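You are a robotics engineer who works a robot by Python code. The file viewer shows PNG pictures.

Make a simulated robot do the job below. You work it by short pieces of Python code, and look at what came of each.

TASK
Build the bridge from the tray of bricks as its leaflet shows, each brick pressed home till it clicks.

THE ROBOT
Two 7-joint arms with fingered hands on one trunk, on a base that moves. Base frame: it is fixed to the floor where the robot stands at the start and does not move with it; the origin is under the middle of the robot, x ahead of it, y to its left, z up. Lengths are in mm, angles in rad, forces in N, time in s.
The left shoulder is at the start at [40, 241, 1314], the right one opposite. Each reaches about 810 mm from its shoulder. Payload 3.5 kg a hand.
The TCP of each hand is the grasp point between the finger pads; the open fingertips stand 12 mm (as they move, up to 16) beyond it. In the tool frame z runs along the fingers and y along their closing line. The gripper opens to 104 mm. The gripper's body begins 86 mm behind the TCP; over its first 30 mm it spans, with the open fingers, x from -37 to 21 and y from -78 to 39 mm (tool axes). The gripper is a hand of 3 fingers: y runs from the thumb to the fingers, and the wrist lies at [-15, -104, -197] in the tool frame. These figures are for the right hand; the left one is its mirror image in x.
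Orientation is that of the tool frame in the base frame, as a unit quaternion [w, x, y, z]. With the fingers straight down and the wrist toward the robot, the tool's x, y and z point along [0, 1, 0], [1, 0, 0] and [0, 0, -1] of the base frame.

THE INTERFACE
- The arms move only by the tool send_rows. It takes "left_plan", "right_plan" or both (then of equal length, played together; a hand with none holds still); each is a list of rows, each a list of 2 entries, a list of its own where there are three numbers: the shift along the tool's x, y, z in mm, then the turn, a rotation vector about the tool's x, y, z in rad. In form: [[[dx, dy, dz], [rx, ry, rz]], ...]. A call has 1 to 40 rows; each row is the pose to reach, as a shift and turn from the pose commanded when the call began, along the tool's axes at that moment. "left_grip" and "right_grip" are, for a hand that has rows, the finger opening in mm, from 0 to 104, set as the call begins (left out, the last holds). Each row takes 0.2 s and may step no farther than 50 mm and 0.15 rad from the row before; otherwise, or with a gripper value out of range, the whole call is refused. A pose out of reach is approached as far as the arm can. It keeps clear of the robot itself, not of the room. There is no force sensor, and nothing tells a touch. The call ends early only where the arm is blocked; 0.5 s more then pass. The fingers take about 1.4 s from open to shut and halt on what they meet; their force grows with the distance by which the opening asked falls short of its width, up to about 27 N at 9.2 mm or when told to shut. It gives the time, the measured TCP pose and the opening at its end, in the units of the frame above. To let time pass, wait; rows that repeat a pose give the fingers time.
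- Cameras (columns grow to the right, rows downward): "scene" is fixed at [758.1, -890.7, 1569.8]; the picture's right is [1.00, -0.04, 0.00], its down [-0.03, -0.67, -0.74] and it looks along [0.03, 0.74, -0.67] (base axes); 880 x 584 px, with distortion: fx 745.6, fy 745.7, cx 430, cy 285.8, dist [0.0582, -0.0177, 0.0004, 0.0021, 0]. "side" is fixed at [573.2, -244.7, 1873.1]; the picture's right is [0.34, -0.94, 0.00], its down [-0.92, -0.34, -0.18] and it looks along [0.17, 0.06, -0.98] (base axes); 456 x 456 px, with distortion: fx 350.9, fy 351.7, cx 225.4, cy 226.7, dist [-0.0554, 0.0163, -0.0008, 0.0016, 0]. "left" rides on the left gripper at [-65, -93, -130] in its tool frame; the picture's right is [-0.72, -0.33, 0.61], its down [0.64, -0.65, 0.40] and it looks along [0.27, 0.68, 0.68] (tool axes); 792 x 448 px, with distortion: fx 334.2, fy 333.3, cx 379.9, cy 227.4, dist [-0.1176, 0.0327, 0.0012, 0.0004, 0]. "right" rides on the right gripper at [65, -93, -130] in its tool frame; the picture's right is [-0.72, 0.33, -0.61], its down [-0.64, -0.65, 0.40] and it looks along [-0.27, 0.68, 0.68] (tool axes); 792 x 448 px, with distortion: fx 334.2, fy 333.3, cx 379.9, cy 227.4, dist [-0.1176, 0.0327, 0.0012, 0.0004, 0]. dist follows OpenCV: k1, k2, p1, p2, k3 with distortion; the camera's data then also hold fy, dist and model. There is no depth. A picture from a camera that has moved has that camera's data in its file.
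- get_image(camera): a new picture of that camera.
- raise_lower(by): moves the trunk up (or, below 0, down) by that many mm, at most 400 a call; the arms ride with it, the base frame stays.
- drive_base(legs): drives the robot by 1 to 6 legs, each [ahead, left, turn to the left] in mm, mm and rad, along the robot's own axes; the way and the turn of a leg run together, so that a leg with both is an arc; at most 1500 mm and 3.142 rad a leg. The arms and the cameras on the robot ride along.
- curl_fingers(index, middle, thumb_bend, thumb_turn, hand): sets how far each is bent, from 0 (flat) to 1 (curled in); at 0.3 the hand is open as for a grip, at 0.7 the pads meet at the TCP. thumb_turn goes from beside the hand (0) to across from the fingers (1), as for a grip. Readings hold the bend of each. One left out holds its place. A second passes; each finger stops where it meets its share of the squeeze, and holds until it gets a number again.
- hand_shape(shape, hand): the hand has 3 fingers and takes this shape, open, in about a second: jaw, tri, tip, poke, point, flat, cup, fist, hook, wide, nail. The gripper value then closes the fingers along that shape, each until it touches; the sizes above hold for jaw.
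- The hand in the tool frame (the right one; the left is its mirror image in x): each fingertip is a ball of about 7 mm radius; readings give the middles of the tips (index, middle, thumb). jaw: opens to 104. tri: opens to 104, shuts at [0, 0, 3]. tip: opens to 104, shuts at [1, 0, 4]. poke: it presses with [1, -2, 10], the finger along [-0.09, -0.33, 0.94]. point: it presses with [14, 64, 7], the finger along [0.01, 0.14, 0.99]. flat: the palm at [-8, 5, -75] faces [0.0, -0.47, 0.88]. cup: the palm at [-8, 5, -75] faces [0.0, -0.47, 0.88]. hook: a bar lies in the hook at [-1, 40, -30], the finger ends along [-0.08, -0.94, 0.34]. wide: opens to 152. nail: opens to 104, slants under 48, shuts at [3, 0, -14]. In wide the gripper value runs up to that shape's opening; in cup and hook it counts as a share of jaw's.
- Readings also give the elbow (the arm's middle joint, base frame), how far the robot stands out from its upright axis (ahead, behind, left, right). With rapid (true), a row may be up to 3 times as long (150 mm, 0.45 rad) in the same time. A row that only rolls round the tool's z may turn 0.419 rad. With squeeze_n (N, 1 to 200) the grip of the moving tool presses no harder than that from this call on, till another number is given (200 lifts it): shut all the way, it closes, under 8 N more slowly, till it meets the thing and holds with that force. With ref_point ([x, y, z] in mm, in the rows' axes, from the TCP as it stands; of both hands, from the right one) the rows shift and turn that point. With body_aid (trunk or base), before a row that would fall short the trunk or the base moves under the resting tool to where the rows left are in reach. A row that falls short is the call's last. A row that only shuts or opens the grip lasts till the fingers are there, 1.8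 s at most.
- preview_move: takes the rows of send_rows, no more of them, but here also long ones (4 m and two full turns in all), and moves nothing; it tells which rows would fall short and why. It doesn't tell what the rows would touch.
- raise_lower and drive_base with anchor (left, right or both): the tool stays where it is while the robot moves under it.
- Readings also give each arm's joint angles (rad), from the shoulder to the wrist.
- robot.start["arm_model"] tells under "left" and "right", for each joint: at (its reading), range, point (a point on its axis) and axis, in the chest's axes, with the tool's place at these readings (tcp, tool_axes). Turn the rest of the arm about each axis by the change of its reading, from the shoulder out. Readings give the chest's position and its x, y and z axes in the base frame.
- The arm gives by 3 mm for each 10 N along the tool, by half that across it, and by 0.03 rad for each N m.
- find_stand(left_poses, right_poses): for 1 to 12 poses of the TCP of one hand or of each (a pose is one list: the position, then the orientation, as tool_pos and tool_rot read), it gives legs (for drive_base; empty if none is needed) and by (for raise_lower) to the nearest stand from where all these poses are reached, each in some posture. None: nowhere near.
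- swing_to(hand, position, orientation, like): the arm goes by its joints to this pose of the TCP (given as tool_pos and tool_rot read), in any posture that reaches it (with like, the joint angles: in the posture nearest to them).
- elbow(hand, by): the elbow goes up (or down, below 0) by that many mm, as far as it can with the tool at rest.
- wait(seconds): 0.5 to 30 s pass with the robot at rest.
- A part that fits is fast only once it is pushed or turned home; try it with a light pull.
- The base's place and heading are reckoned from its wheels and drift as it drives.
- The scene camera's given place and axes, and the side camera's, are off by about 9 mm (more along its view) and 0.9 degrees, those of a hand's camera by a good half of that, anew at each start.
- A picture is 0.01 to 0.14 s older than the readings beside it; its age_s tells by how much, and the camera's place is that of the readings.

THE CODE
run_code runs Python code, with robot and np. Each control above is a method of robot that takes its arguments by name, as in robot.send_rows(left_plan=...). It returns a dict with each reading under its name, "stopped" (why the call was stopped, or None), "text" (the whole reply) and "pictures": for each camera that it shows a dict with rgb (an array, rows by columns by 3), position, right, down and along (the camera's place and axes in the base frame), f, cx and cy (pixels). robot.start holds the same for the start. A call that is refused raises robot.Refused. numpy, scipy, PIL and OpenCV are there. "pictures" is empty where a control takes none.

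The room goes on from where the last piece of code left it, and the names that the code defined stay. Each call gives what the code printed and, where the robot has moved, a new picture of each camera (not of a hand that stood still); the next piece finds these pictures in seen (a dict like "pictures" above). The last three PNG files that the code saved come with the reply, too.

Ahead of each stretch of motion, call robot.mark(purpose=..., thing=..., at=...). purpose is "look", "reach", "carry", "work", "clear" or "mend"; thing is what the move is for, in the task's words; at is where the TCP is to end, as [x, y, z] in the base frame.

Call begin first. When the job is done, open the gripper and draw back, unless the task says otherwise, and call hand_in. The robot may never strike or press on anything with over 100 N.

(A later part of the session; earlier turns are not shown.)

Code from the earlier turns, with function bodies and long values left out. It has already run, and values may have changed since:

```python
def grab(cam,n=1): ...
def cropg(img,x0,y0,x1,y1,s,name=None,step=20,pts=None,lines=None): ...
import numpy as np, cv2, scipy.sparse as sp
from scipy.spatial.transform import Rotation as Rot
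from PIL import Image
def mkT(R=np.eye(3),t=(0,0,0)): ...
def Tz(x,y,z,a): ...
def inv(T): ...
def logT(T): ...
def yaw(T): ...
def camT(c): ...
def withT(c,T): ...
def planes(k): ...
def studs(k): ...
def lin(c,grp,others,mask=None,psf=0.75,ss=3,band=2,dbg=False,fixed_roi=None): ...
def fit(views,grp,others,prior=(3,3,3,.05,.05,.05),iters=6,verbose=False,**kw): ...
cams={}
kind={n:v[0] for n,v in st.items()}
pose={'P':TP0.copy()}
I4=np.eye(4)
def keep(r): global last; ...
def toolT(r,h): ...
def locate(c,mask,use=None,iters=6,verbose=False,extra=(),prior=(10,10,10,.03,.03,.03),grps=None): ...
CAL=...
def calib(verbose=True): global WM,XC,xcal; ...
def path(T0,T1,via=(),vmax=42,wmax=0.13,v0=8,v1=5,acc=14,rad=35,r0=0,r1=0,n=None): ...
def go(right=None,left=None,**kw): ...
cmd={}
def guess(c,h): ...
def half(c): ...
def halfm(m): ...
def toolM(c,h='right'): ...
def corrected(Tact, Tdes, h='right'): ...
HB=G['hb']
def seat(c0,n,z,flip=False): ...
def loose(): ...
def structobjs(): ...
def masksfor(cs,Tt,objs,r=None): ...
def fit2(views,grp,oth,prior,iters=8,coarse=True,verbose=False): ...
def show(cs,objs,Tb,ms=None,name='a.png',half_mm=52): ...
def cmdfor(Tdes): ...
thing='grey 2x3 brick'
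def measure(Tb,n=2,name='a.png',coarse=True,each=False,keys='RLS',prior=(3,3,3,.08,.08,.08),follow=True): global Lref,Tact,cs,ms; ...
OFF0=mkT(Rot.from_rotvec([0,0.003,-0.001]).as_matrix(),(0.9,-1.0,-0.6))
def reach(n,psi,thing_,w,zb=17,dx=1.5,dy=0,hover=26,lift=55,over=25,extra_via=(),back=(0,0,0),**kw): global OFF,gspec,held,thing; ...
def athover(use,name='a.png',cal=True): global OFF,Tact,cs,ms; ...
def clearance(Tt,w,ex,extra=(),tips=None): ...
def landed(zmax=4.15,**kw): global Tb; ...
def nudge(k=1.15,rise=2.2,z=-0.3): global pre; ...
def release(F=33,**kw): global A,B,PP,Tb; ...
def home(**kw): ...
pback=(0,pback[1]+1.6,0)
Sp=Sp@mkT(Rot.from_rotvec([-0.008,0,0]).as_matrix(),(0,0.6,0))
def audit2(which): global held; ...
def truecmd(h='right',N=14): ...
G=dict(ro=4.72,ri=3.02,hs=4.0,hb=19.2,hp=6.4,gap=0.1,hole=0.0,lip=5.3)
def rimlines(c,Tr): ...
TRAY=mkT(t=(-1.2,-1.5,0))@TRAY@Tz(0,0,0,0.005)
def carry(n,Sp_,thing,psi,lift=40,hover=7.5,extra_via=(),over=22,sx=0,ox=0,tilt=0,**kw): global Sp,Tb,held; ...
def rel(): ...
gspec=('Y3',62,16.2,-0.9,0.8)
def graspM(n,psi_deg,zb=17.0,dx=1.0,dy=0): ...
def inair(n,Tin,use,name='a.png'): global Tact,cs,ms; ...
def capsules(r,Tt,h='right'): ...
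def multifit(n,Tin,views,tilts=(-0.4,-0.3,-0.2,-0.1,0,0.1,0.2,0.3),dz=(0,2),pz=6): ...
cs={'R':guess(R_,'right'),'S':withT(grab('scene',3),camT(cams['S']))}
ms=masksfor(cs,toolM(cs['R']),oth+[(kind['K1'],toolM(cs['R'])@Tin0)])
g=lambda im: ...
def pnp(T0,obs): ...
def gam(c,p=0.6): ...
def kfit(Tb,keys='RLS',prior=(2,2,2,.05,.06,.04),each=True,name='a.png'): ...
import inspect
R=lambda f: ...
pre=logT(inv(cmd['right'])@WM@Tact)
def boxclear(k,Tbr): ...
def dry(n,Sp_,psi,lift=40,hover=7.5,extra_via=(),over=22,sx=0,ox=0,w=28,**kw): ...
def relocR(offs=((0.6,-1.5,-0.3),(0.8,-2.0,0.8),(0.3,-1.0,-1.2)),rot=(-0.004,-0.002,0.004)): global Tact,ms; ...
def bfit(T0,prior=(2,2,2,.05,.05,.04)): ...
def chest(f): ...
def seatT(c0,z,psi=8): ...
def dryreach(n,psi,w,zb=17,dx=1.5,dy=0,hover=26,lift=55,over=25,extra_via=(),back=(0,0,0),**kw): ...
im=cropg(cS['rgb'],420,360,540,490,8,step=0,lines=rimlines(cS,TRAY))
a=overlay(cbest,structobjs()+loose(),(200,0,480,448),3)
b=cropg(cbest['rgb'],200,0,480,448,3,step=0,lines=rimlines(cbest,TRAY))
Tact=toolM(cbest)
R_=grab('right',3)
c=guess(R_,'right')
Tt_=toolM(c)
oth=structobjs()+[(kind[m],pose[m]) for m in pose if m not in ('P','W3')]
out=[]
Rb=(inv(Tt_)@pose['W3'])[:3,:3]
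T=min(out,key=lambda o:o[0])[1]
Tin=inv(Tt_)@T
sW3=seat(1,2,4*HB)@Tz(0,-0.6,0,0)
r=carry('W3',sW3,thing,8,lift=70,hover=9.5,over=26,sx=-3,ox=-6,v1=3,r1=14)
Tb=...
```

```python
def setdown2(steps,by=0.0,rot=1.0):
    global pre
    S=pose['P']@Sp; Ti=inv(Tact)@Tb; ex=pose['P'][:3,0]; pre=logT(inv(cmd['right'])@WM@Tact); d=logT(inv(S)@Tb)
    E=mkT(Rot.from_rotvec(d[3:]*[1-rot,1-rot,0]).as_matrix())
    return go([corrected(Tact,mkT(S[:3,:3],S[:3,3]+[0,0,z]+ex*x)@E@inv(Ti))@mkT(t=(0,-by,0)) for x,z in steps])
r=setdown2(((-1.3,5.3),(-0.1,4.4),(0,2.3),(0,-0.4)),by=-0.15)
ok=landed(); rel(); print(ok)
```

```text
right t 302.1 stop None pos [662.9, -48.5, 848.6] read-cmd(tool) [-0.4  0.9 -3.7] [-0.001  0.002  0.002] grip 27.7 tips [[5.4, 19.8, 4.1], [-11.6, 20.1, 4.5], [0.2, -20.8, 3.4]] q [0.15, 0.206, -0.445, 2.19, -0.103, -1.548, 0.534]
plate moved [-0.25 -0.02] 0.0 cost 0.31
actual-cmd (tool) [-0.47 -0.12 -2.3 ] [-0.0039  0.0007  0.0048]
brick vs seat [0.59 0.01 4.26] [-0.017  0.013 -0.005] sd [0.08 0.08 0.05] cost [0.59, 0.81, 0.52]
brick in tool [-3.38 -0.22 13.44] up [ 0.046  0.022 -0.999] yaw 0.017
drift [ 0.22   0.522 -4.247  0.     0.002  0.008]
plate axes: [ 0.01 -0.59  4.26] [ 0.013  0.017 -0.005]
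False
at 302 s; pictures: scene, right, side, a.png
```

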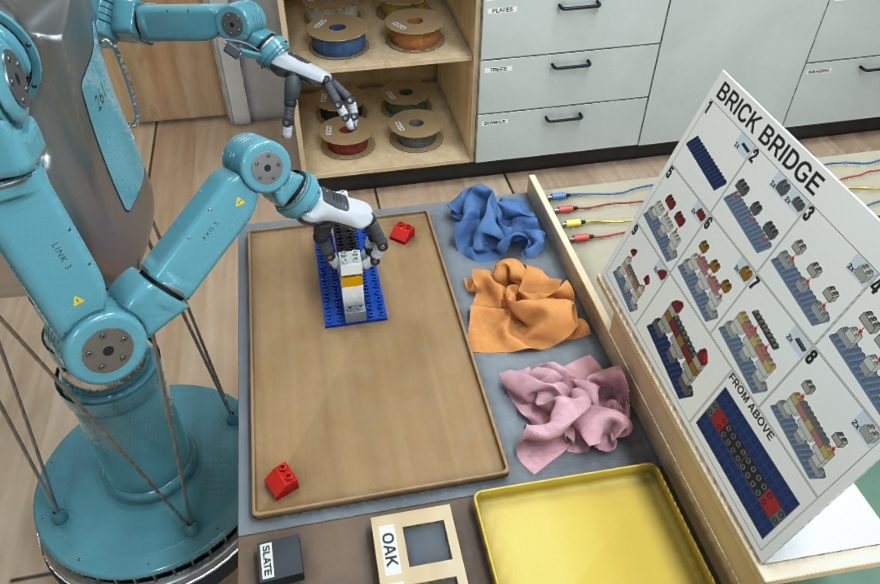

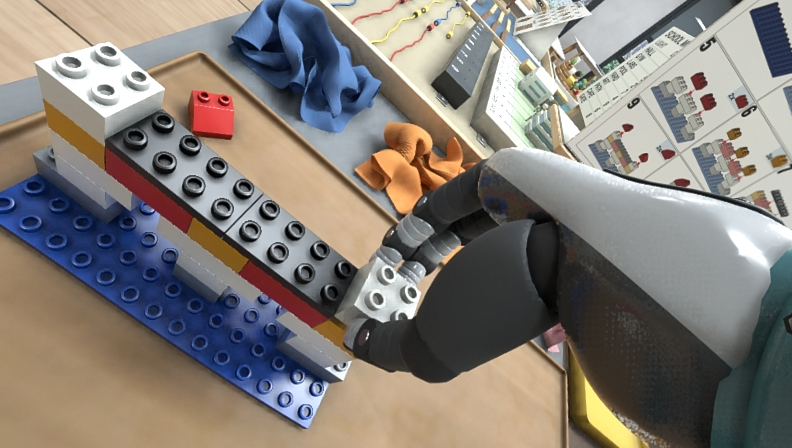

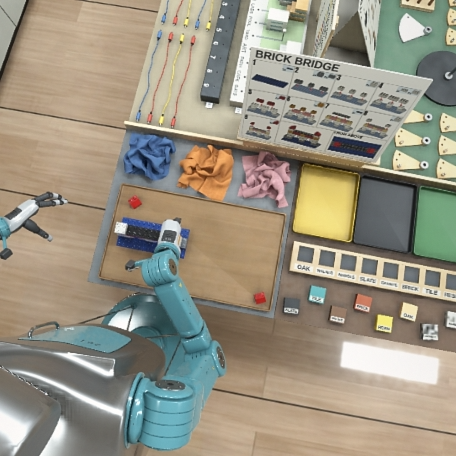

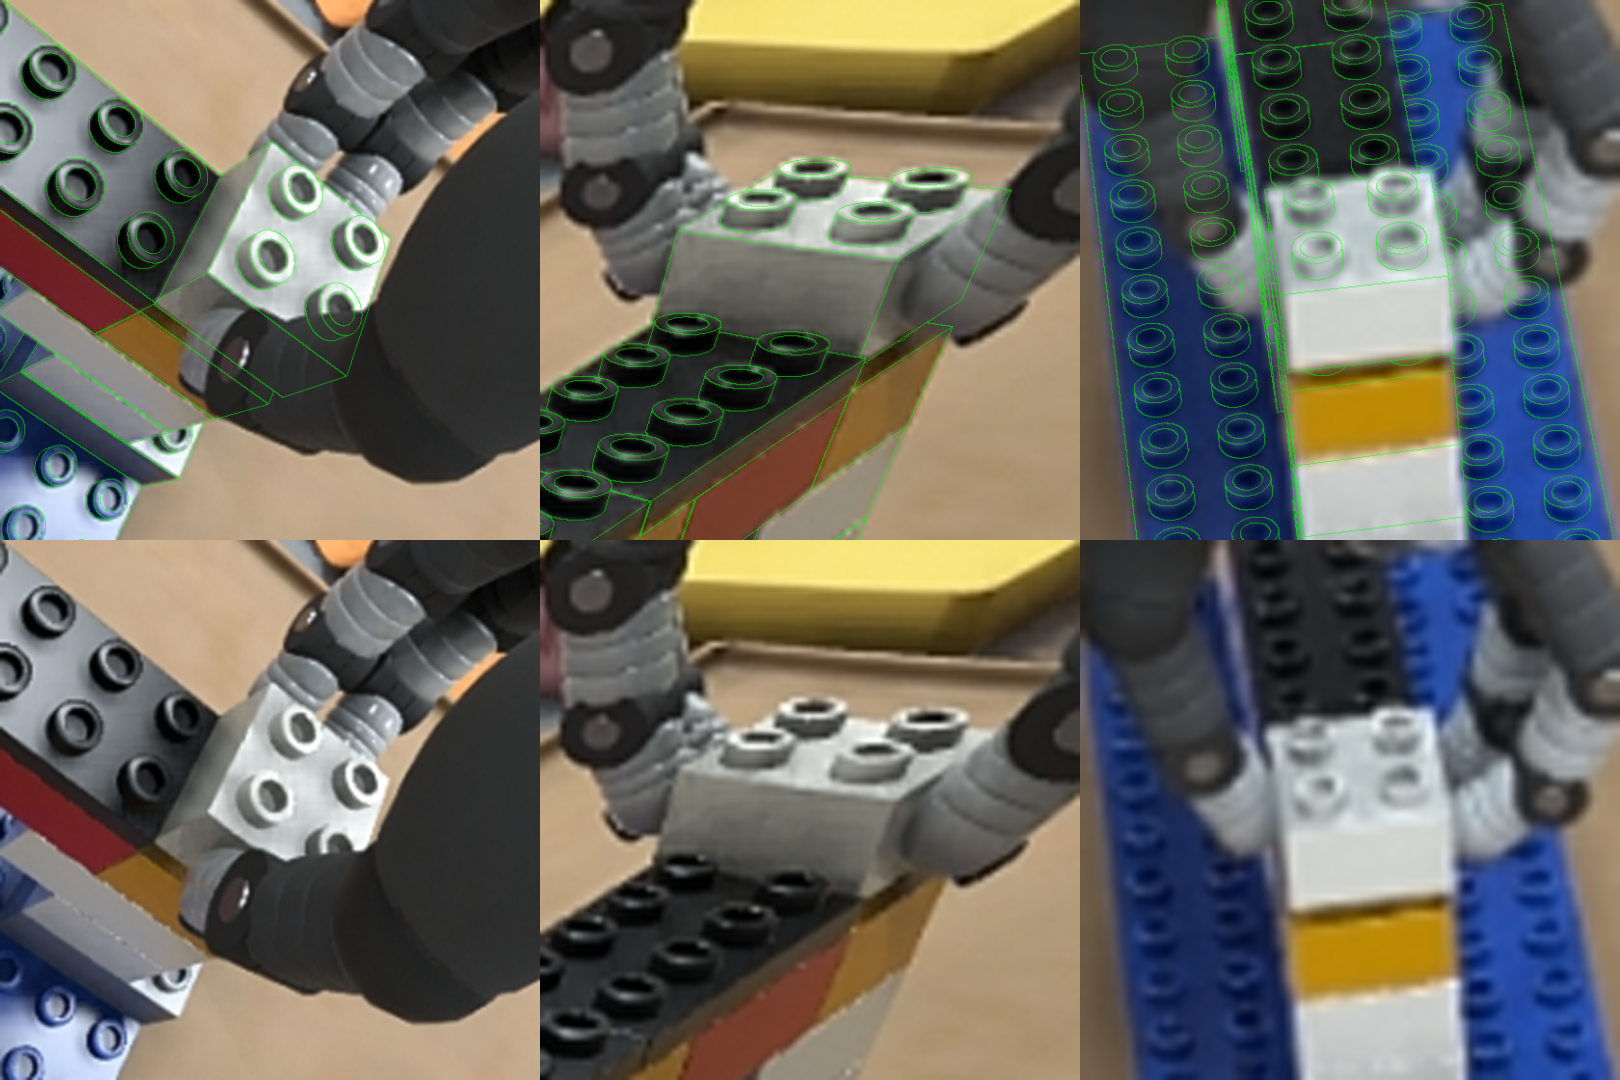

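```python
audit2(['Y3','K2'])
robot.mark(purpose='mend',thing=thing,at=cmd['right'][:3,3].round().tolist())
r=nudge(k=1.25,rise=3.8,z=0.6)
ok=landed(); rel(); print(ok)
```

```text
Y3 xyz [1.16 0.77 1.18] rot [ 0.001 -0.032  0.015] sd [0.235 0.006 0.011] [0.24, 0.2, 0.46]
  K2 xyz [-0.05  0.21  0.08] rot [ 0.013  0.001 -0.005] sd [0.034 0.002 0.001] [0.6, 0.26, 0.29]
shift [-0.007 -0.75  -0.007  0.     0.    -0.005]
right t 303.2 stop None pos [661.8, -47.9, 847.2] read-cmd(tool) [ 0.3  0.7 -1.7] [-0.004  0.002 -0.002] grip 27.4 tips [[5.7, 19.7, 3.2], [-11.6, 20.1, 4.5], [0.9, -22.4, 3.1]] q [0.148, 0.211, -0.443, 2.19, -0.094, -1.545, 0.527]
plate moved [ 0.4  -0.15] 0.0021 cost 0.3
actual-cmd (tool) [-0.41  0.11 -0.63] [-0.0031  0.0011  0.0003]
brick vs seat [-0.41 -0.16  3.2 ] [-0.018  0.008  0.001] sd [0.08 0.08 0.05] cost [0.58, 0.74, 0.56]
brick in tool [-3.24 -0.41 13.43] up [ 0.047  0.017 -0.999] yaw 0.019
drift [ 0.055  0.231  1.675  0.001  0.    -0.004]
plate axes: [-0.16  0.41  3.2 ] [0.008 0.018 0.001]
True
at 303 s; pictures: scene, side, a.png
```

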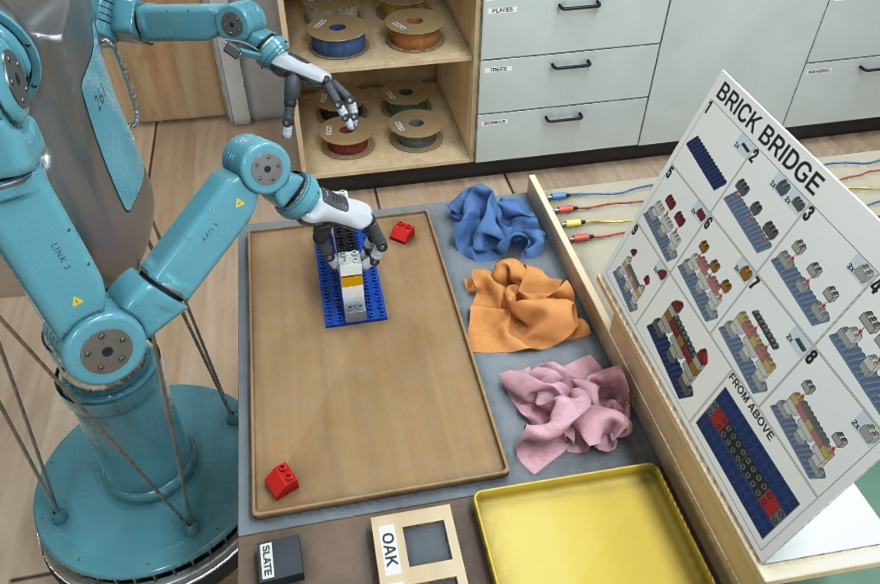

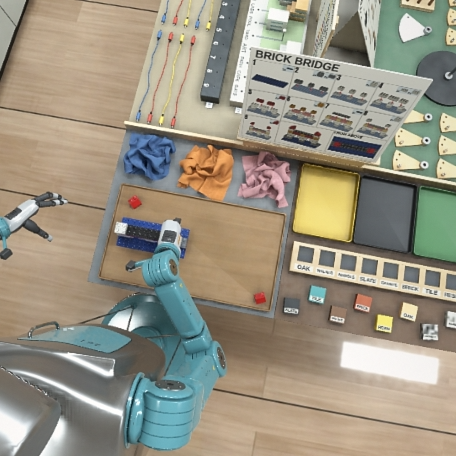

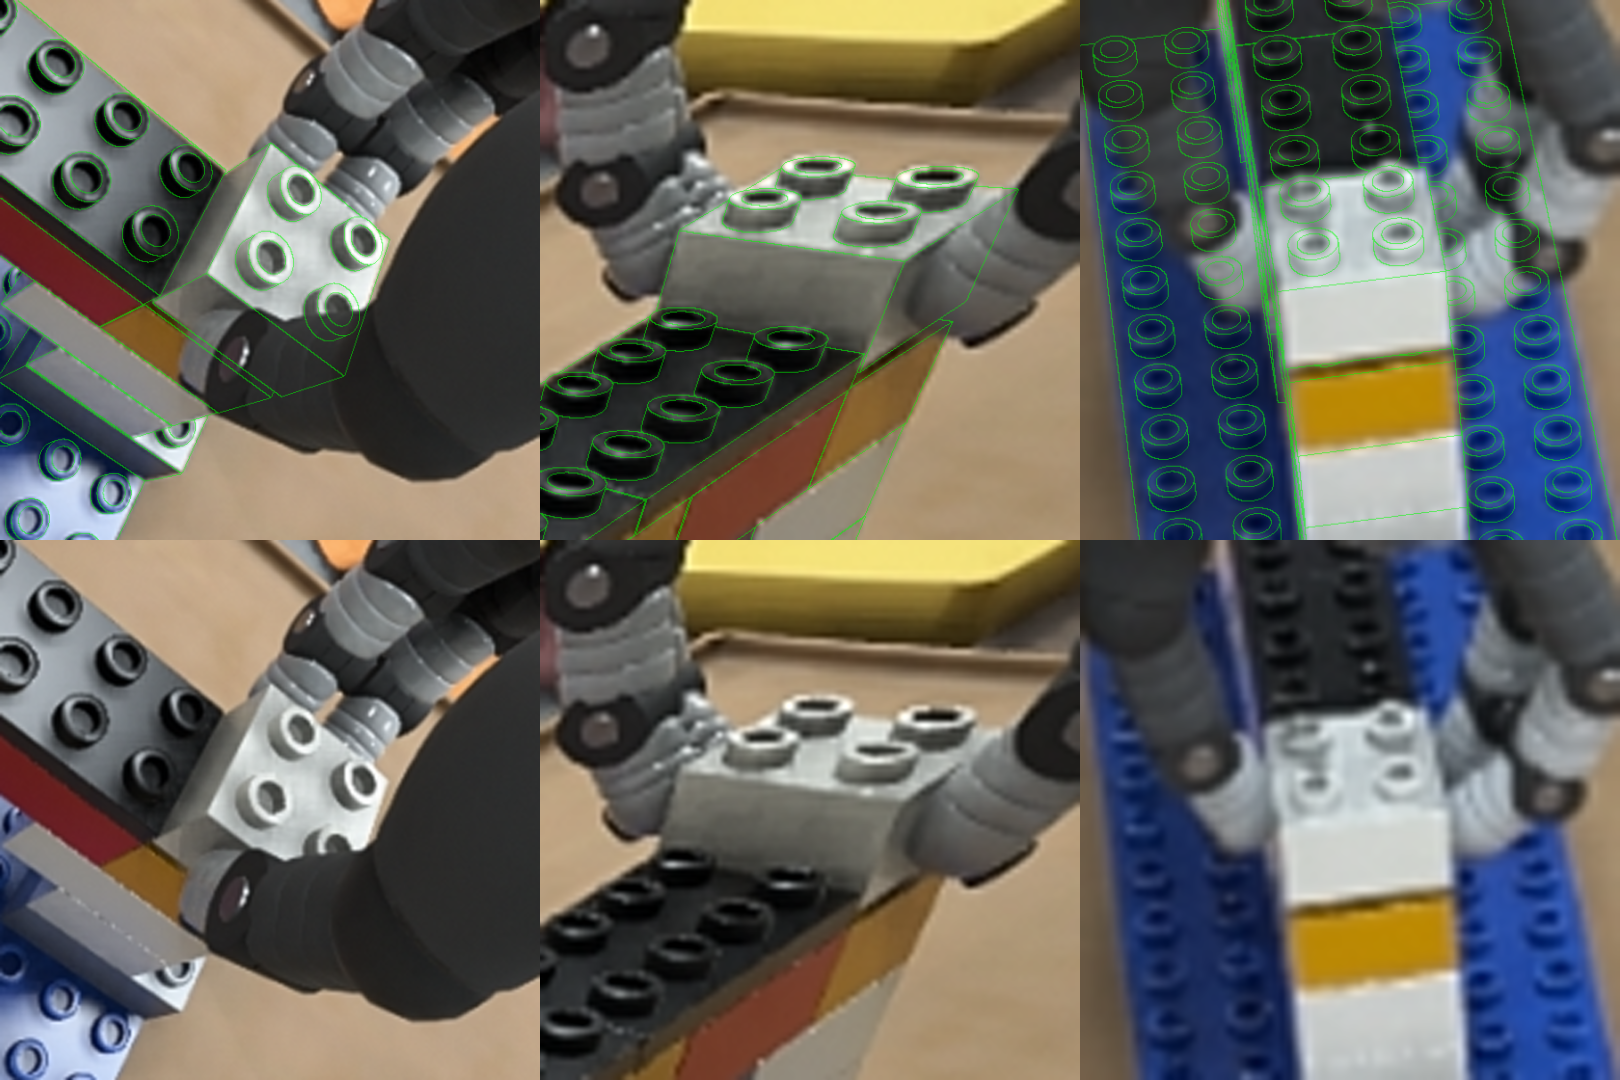

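```python
Sp=mkT(Sp[:3,:3],Sp[:3,3]+[0,0.3,0])
ok=release(34,px=-0.2,py=-1.3); print(ok)
if ok: home()
```

```text
right t 305.7 stop None pos [632.8, -52.8, 869.5] read-cmd(tool) [ 0.6 -0.6 -0.8] [-0.004 -0.001 -0.005] grip 44.3 tips [[6.2, 28.8, 3.4], [-11.1, 28.9, 4.7], [0.0, -30.6, 2.6]] q [0.143, 0.234, -0.517, 2.321, -0.155, -1.688, 0.576]
plate moved [ 0.05 -0.02] -0.0005 cost 0.35
actual-cmd (tool) [ 0.16 -0.25 -0.93] [-0.0061 -0.0003 -0.0006]
brick vs seat [-0.26  0.11  3.14] [-0.007  0.01  -0.003] sd [0.08 0.1  0.06] cost [0.96, 0.85, 0.58]
brick in tool [-2.74 27.77 37.37] up [ 0.004  0.016 -1.   ] yaw 0.003
True
right t 307.0 stop None pos [634.2, -52.1, 859.0] read-cmd(tool) [ 1.   2.4 -9. ] [-0.028  0.001  0.003] grip 42.5 tips [[5.6, 26.1, 4.1], [-11.0, 27.0, 3.2], [0.0, -30.6, 2.6]] q [0.115, 0.241, -0.525, 2.299, -0.187, -1.625, 0.595]
plate moved [-0.46 -0.09] 0.0004 cost 0.34
actual-cmd (tool) [ 0.75  1.76 -9.67] [-0.0315 -0.0002  0.0058]
brick vs seat [ 0.05 -0.06 -0.21] [ 0.     0.006 -0.003] sd [0.06 0.07 0.06] cost [0.6, 0.42, 0.48]
brick in tool [-3.88 27.   31.41] up [-0.003  0.038 -0.999] yaw -0.004
balls in plate axes [[9.6, 1.9, 27.2], [-7.0, 1.1, 28.2]]
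at 307 s; pictures: scene, right, side, a.png
```

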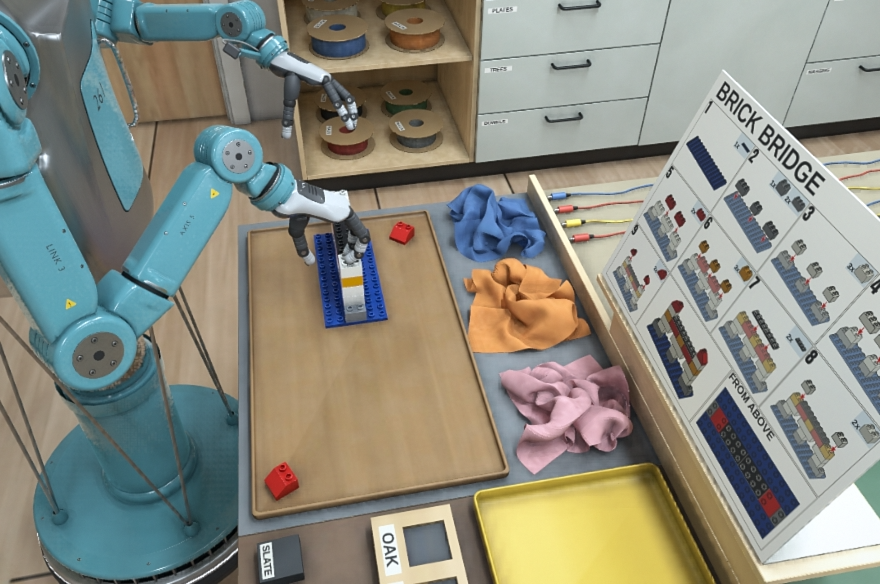

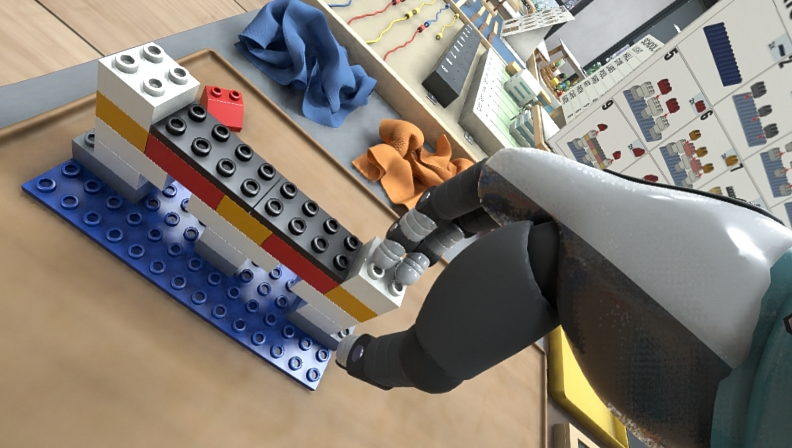

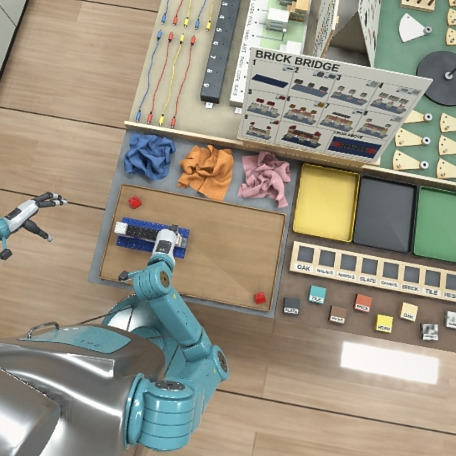

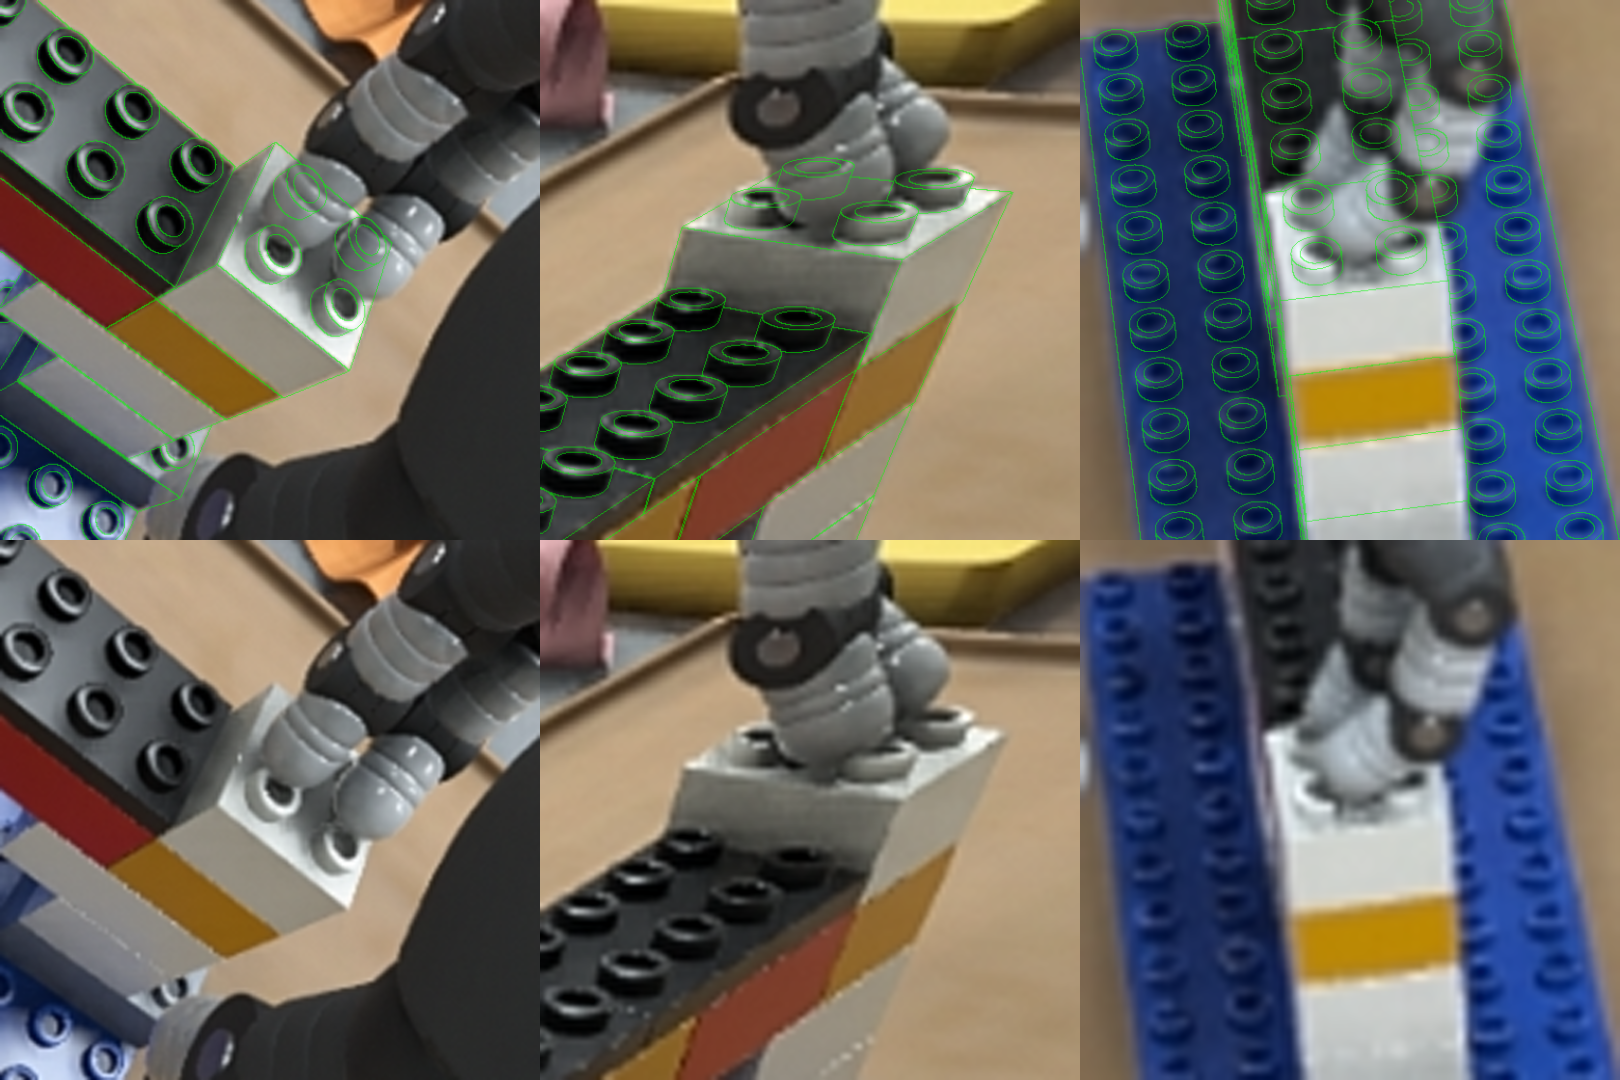

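```python
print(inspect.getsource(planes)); print(G)
audit2(['W1','K1','K2'])
dryreach('S2',125,42,zb=14.8,dx=-0.5,dy=2.5,hover=27,lift=46,over=55,back=np.array(pback)*1.5)
for dy in (0,2.5): print(dy,clearance(graspM('S2',125,14.8,-0.5,dy),42,['S2','P']))
c=grab('scene',3); im=c['rgb']
a=cv2.resize(im[225:405,600:790],None,fx=6,fy=6,interpolation=cv2.INTER_CUBIC); b=cv2.resize(im[365:545,680:810],None,fx=6,fy=6,interpolation=cv2.INTER_CUBIC)
Image.fromarray(np.hstack([a,b])).save('b.png')
```

```text
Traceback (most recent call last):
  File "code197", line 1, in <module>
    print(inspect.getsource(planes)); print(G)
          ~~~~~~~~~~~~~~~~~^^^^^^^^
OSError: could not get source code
at 307 s; pictures: none, as the robot has not moved
```

```python
print(planes(kind['S2'])); print(studs(kind['S2'])); print(G)
audit2(['W1','K1','K2'])
dryreach('S2',125,42,zb=14.8,dx=-0.5,dy=2.5,hover=27,lift=46,over=55,back=np.array(pback)*1.5)
for dy in (0,2.5): print(dy,clearance(graspM('S2',125,14.8,-0.5,dy),42,['S2','P']))
c=grab('scene',3); im=c['rgb']
a=cv2.resize(im[225:405,600:790],None,fx=6,fy=6,interpolation=cv2.INTER_CUBIC); b=cv2.resize(im[365:545,680:810],None,fx=6,fy=6,interpolation=cv2.INTER_CUBIC)
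Image.fromarray(np.hstack([a,b])).save('b.png')
```

```text
[((0, 0, 1), 19.2), ((1, 0, 0), 15.9), ((-1, 0, 0), 15.9), ((0, 1, 0), 15.9), ((0, -1, 0), 15.9), ((0, 0, -1), 0), ((np.float64(0.6581693191022401), np.float64(0.0), np.float64(0.7528699405557998)), np.float64(14.455102858671356))]
[[-8.  -8.  23.2]
 [-8.   8.  23.2]]
{'ro': 4.72, 'ri': 3.02, 'hs': 4.0, 'hb': 19.2, 'hp': 6.4, 'gap': 0.1, 'hole': 0.0, 'lip': 5.3}
  W1 xyz [0.08 0.04 0.02] rot [-0.002 -0.001 -0.   ] sd [0.018 0.001 0.001] [0.52, 0.5]
  K1 xyz [-0.01  0.03  0.05] rot [ 0.004 -0.001  0.001] sd [0.026 0.002 0.001] [0.52, 0.31, 0.21]
  K2 xyz [-0.07  0.16  0.04] rot [ 0.01  -0.    -0.003] sd [0.033 0.002 0.001] [0.4, 0.28, 0.14]
every row is in reach
[633. -53. 865.] 10.0 ('3-W3', 0.5)
[632. -64. 888.] 13.0 ('3-W3', 24.1)
[628. -92. 889.] 20.0 ('0-W3', 25.9)
[ 625. -116.  885.] 27.0 ('0-W3', 32.1)
[ 621. -137.  881.] 34.0 ('1-W3', 44.6)
[ 618. -157.  877.] 41.0 ('1-W3', 57.0)
[ 616. -176.  874.] 48.0 ('1-W3', 71.5)
[ 613. -195.  871.] 56.0 ('1-W3', 87.3)
[ 610. -213.  868.] 63.0 ('1-W3', 104.0)
[ 607. -231.  864.] 70.0 ('1-W3', 121.5)
[ 604. -249.  861.] 77.0 ('5-W3', 139.0)
[ 602. -268.  858.] 84.0 ('5-W3', 154.9)
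[ 599. -287.  855.] 91.0 ('5-W3', 172.5)
[ 596. -306.  851.] 98.0 ('5-W3', 191.8)
[ 593. -328.  847.] 106.0 ('5-W3', 213.4)
[ 589. -348.  836.] 113.0 ('5-W3', 234.7)
[ 588. -358.  813.] 119.0 ('4-G2', 240.8)
[ 588. -358.  796.] 123.0 ('5-G2', 239.3)
[ 588. -358.  787.] 124.0 ('5-G2', 237.9)
0 {'t-rim': -1.1}
2.5 {'t-rim': 0.9, 'i-rim': 7.6}
at 307 s; pictures: scene, side, b.png
```

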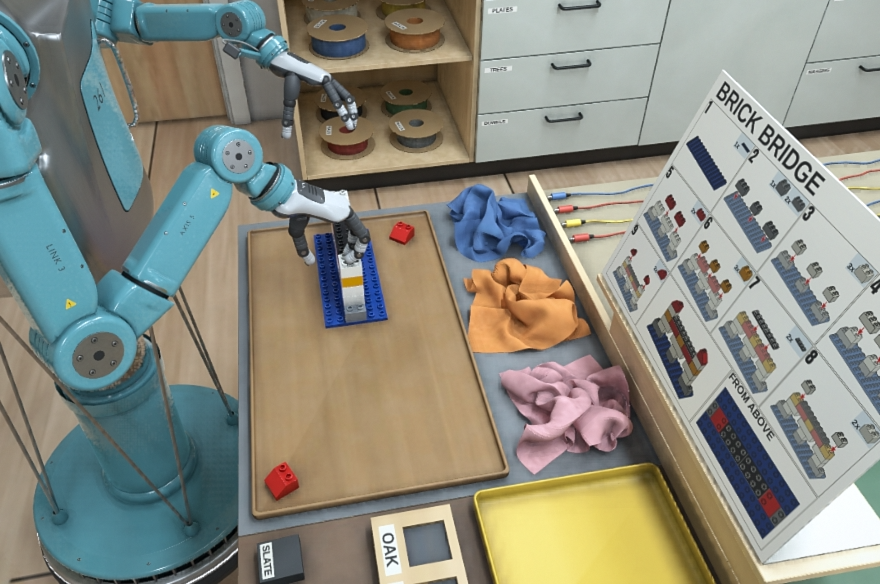

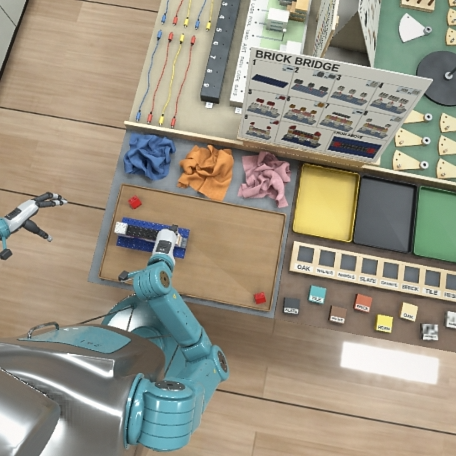

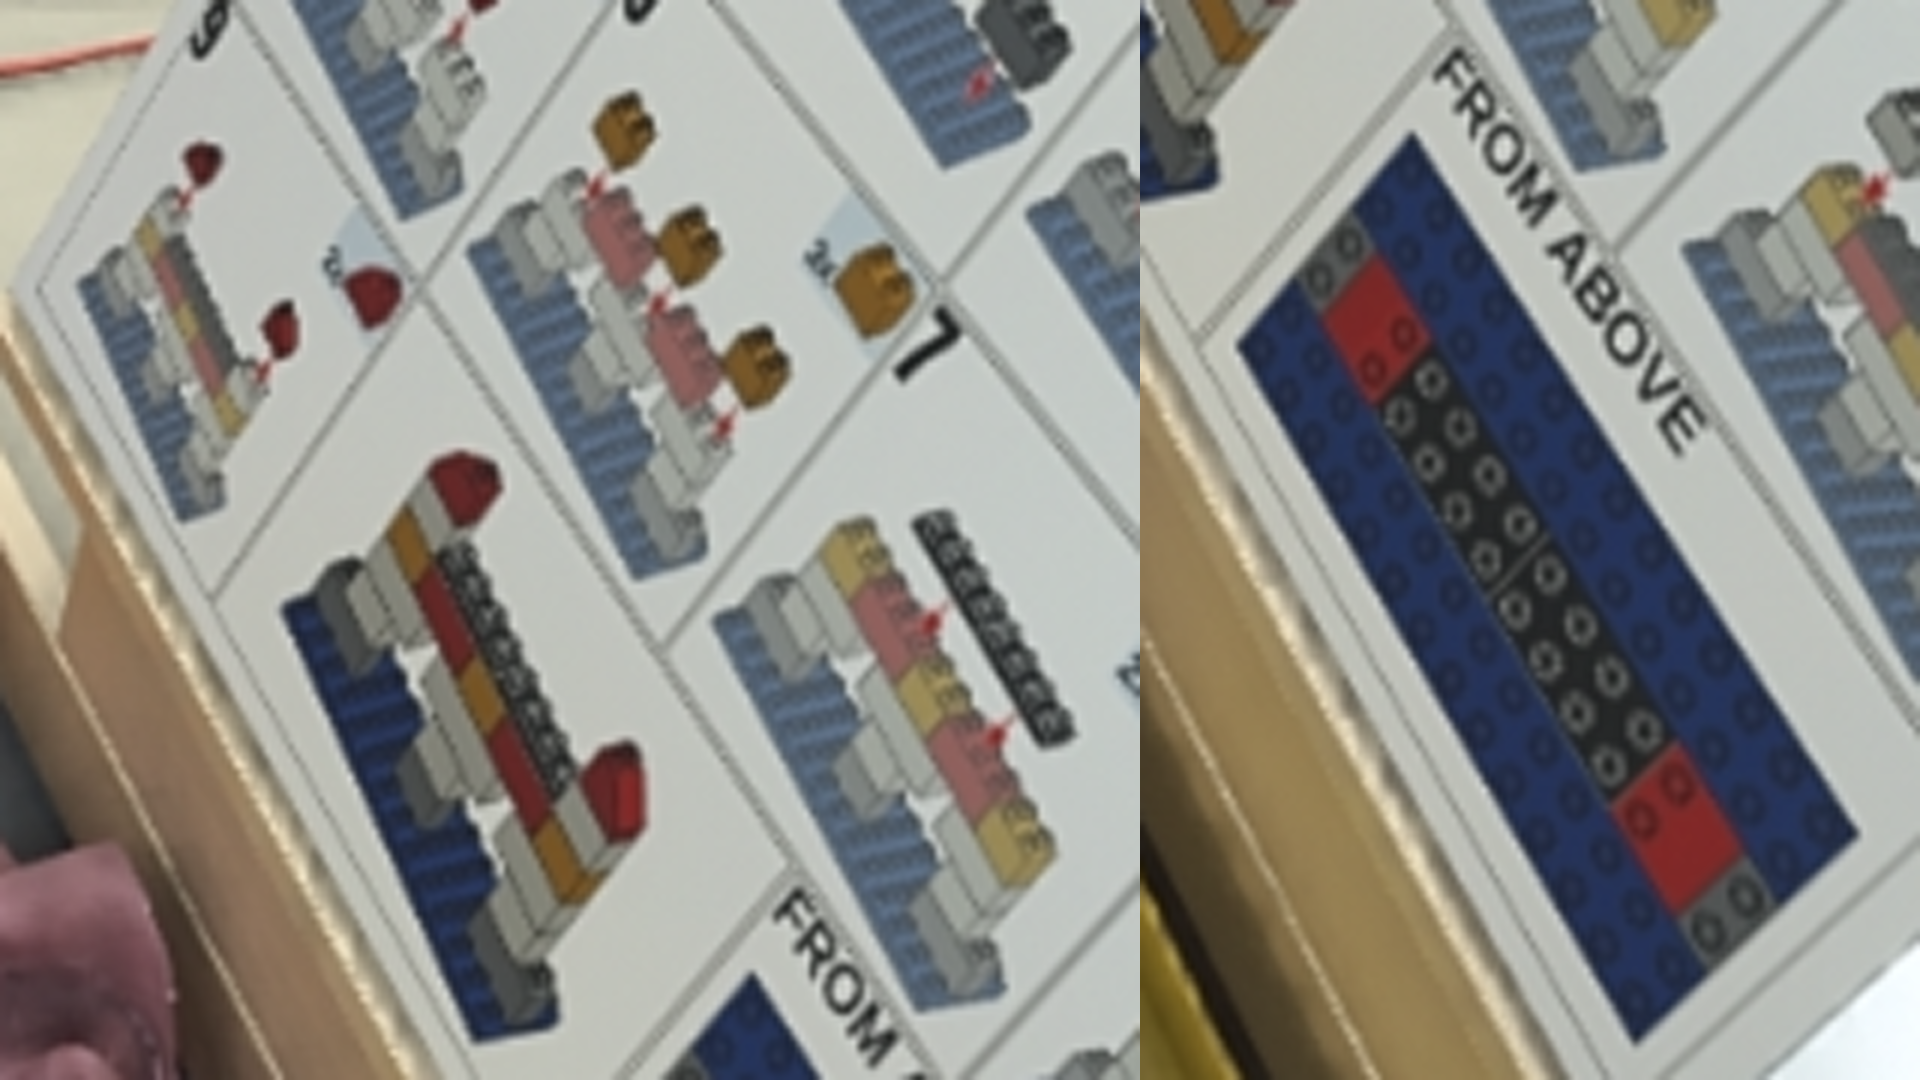

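```python
r=reach('S2',125,'red slope brick',42,zb=14.8,dx=-0.7,dy=2.0,hover=27,lift=46,over=55,back=np.array(pback)*1.5)
if r:
    athover(['S2','P'])
    Image.fromarray(cropg(cs['R']['rgb'],100,100,500,448,3,step=0,lines=rimlines(cs['R'],TRAY))).save('b.png')
```

```text
19 every row is in reach
right t 311.2 stop None pos [587.3, -358.2, 787.5] read-cmd(tool) [ 0.7  0.8 -0.6] [-0.003 -0.    -0.001] grip 42.4 tips [[5.8, 28.0, 4.2], [-11.0, 27.9, 5.0], [0.3, -29.1, 3.0]] q [-0.072, 1.079, -0.082, 1.564, 1.679, -1.55, -1.995]
plate moved [ 0.56 -0.01] 0.0026 0.35
{'S1': ([-0.5, -0.2], np.float64(-0.01), [0.19]), 'S2': ([-0.6, 0.2], np.float64(0.024), [0.08])}
{'S2': ([-0.0, -0.0], np.float64(0.0), [0.19, 0.08])}
actual-cmd [ 1.466 -2.846 -3.271  0.009  0.    -0.003]
at 311 s; pictures: scene, right, side, a.png, b.png
```

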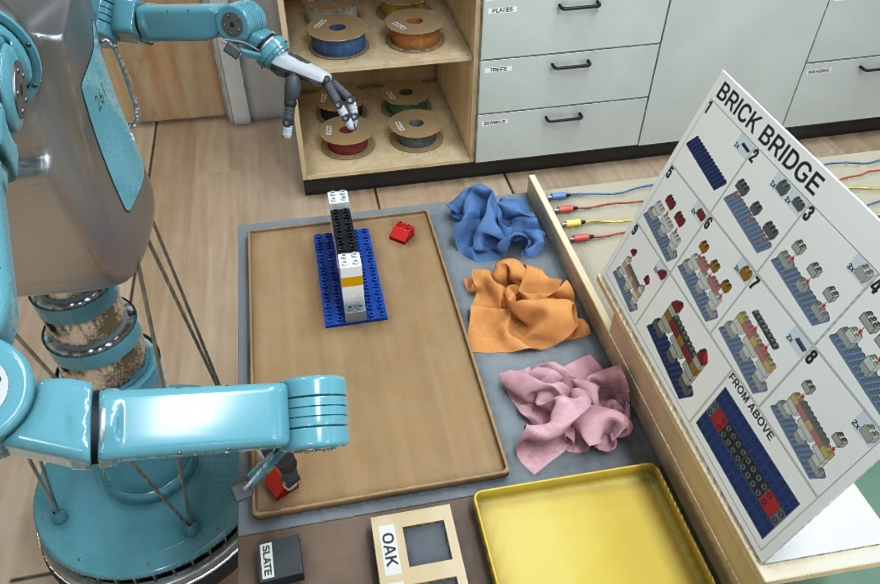

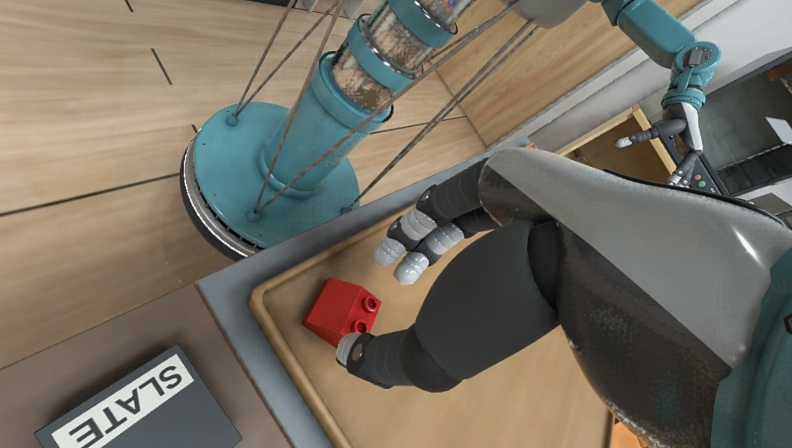

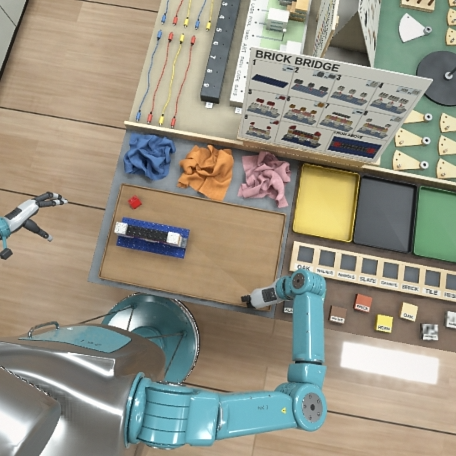

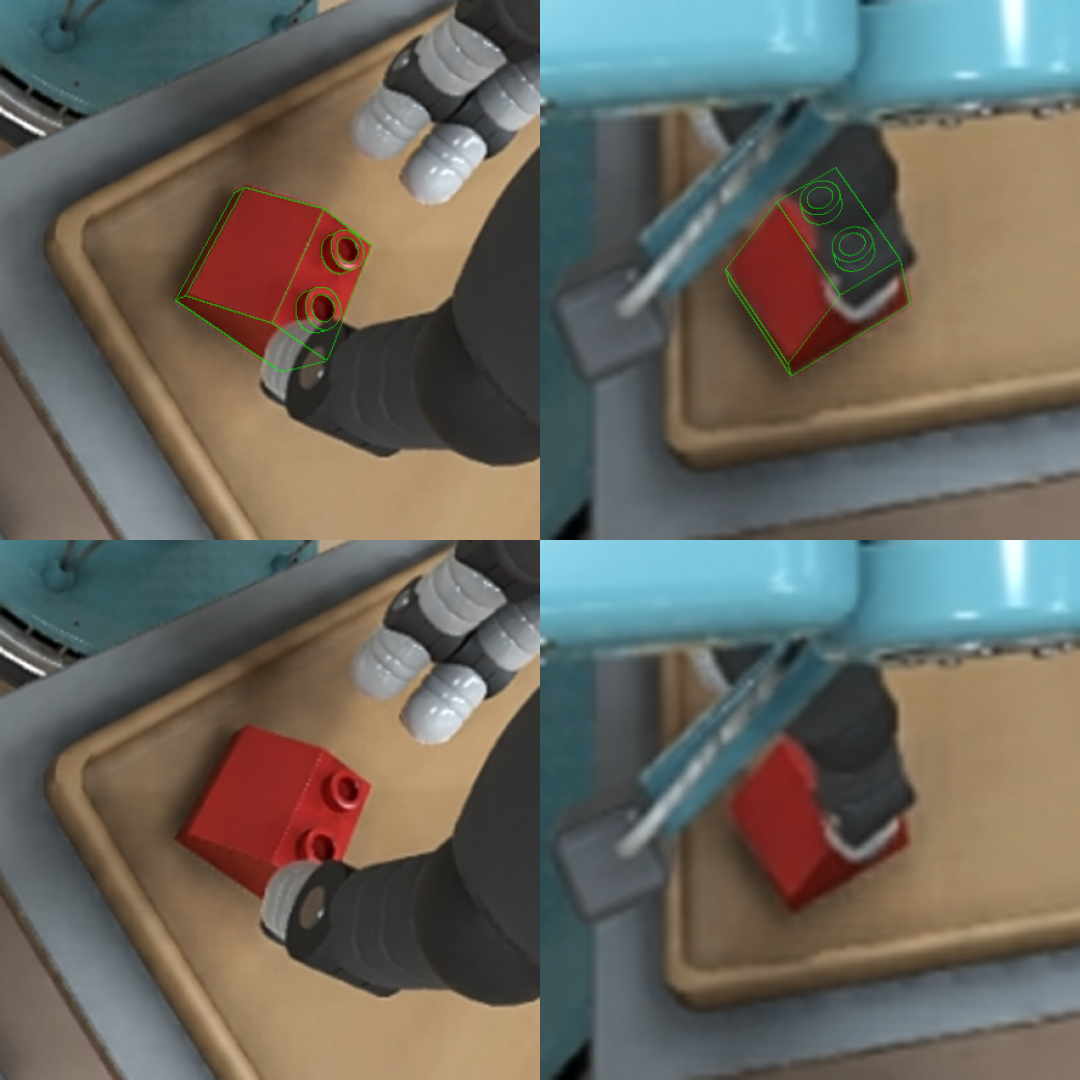

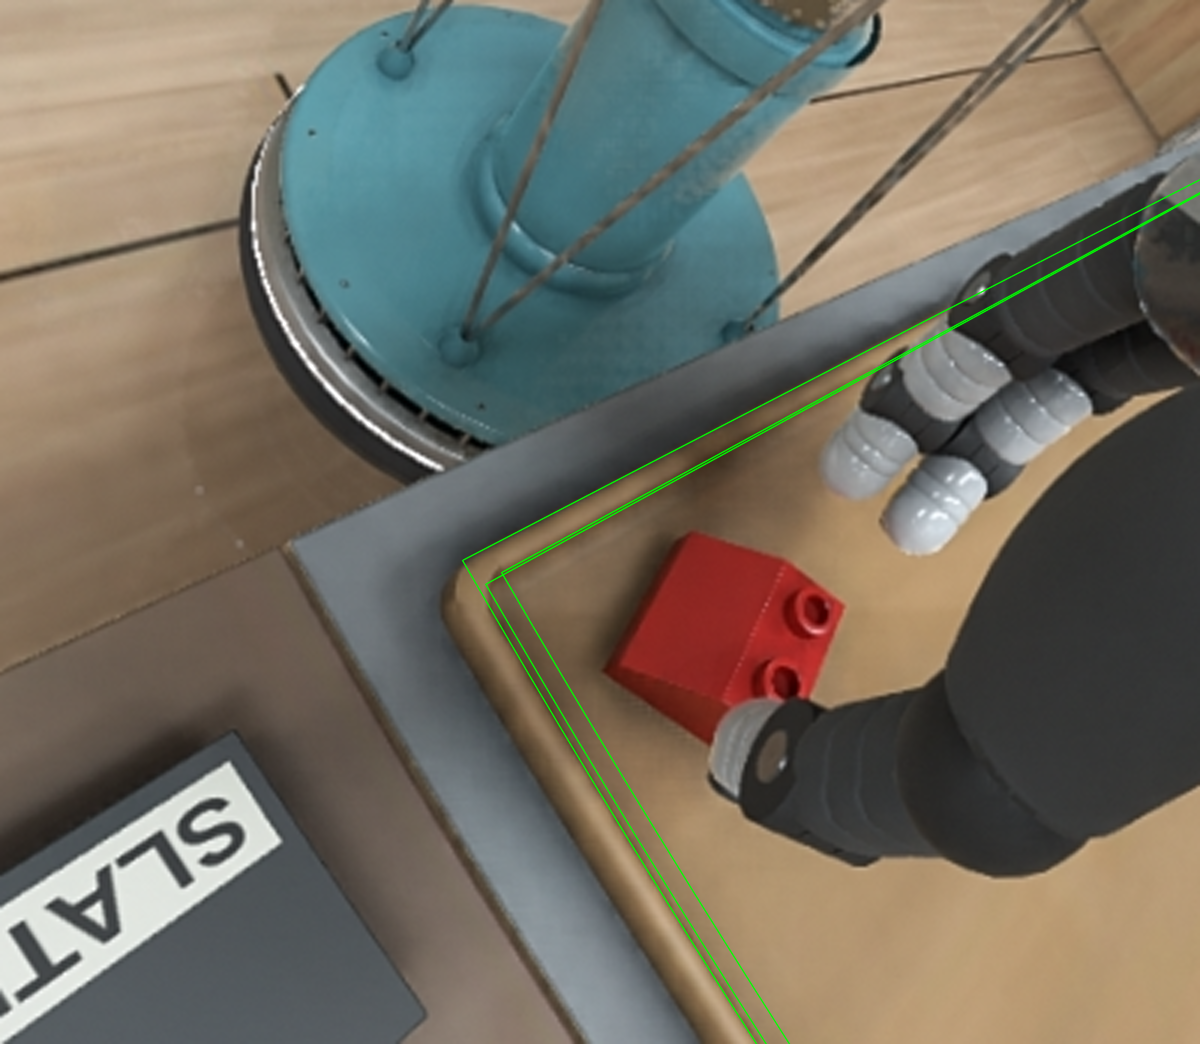

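```python
for i in range(2):
    R_=grab('right',2); c=guess(R_,'right'); print('guess',logT(inv(cmd['right'])@WM@toolM(c)).round(3),(inv(toolM(c))@pose['S2'])[:3,3].round(2))
m=ms['R']
for pr in ((3,3,3,.001,.001,.002),(1,1,1,.001,.001,.002),(.4,.4,.4,.001,.001,.002)):
    c2,_=locate(half(c),halfm(m),use=['S2'],iters=8,prior=pr); c2,_=locate(withT(c,camT(c2)),m,use=['S2'],iters=8,prior=pr)
    l=lin(c2,(pose['S2'],[(kind['S2'],I4)]),[],mask=m)
    print(pr,logT(inv(cmd['right'])@WM@toolM(c2)).round(3),(inv(toolM(c2))@pose['S2'])[:3,3].round(2),round(l['cost'],3))
T,Ls,C=fit2([(c,m)],(pose['S2'],[(kind['S2'],I4)]),[],prior=(3,3,.002,1e-5,1e-5,.05)); print('brick on tray, camera by guess',(inv(toolM(c))@T)[:3,3].round(2),logT(inv(pose['S2'])@T).round(3),round(Ls[0]['cost'],3))
for k in CAL[-6:]: print(k[2][:3,3].round(0),logT(inv(toolM(guess(withT(c,k[3]),'right')))@toolM(withT(c,k[4]))).round(3))
```

```text
guess [ 0.082 -0.406  1.056  0.001  0.    -0.002] [ 2.07 -2.13 40.14]
guess [ 0.082 -0.406  1.056  0.001  0.    -0.002] [ 2.07 -2.13 40.14]
(3, 3, 3, 0.001, 0.001, 0.002) [ 1.47  -3.031 -3.209  0.001 -0.001 -0.003] [ 0.71  0.54 44.4 ] 0.204
(1, 1, 1, 0.001, 0.001, 0.002) [ 1.361 -2.89  -2.966  0.001 -0.001 -0.003] [ 0.82  0.4  44.16] 0.205
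(0.4, 0.4, 0.4, 0.001, 0.001, 0.002) [ 0.76  -2.061 -1.585  0.001 -0.001 -0.003] [ 1.43 -0.44 42.78] 0.225
brick on tray, camera by guess [ 2.6  -2.06 40.14] [ 0.537 -0.078 -0.     0.     0.    -0.008] 0.304
[ 571. -304.  788.] [-1.651 -0.12   0.077  0.     0.003  0.006]
[ 774. -203.  777.] [ 1.04  -0.06   0.028 -0.002 -0.001  0.002]
[ 714. -309.  770.] [-0.463 -0.72   0.07  -0.001  0.    -0.002]
[521.  31. 786.] [ 1.526 -0.853  1.001 -0.004 -0.    -0.002]
[ 825. -267.  788.] [-0.183 -0.78  -0.167  0.006  0.016  0.001]
[ 587. -358.  788.] [ 1.388 -2.441 -4.326  0.008  0.    -0.001]
at 311 s; pictures: none, as the robot has not moved
```

```python
cs['R']=c2; Tact=toolM(c2); OFF=mkT(OFF0[:3,:3],(inv(cmd['right'])@WM@Tact)[:3,3]+[0.2,0,-0.5])
hov=(cs['R'],ms['R'],toolT(last,'right'))
T1=cmdfor(graspM(*gspec)); r=go(path(cmd['right'],T1,v1=4))
R_=grab('right',2); c=guess(R_,'right'); print('guess',logT(inv(cmd['right'])@WM@toolM(c)).round(3),(inv(toolM(c))@pose['S2'])[:3,3].round(2))
c0=withT(R_,inv(WM)@cmd['right']@OFF@XC['right']); m=masksfor({'R':c0},toolM(c0),loose())['R']
pr=(3,3,3,.002,.002,.003)
c2,_=locate(half(c0),halfm(m),use=['S2'],iters=8,prior=pr); c2,_=locate(withT(c0,camT(c2)),m,use=['S2'],iters=8,prior=pr)
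print(logT(inv(cmd['right'])@WM@toolM(c2)).round(3),'brick in tool',(inv(toolM(c2))@pose['S2'])[:3,3].round(2))
show({'R':c2,'S':withT(grab('scene',2),camT(cams['S']))},loose(),pose['S2'],None,'a.png',half_mm=45)
```

```text
right t 312.1 stop None pos [586.3, -357.0, 758.2] read-cmd(tool) [0.5 0.9 0.2] [-0.001  0.    -0.002] grip 42.4 tips [[5.8, 28.0, 4.2], [-11.0, 27.9, 5.0], [0.3, -29.1, 3.0]] q [-0.012, 1.019, -0.154, 1.48, 1.62, -1.546, -2.063]
guess [ 0.759  0.959  0.606  0.     0.001 -0.002] [ 0.94 -5.02 12.11]
[ 1.617 -3.102 -3.186  0.001  0.002 -0.003] brick in tool [ 0.05 -0.94 15.9 ]
at 312 s; pictures: scene, right, side, a.png
```

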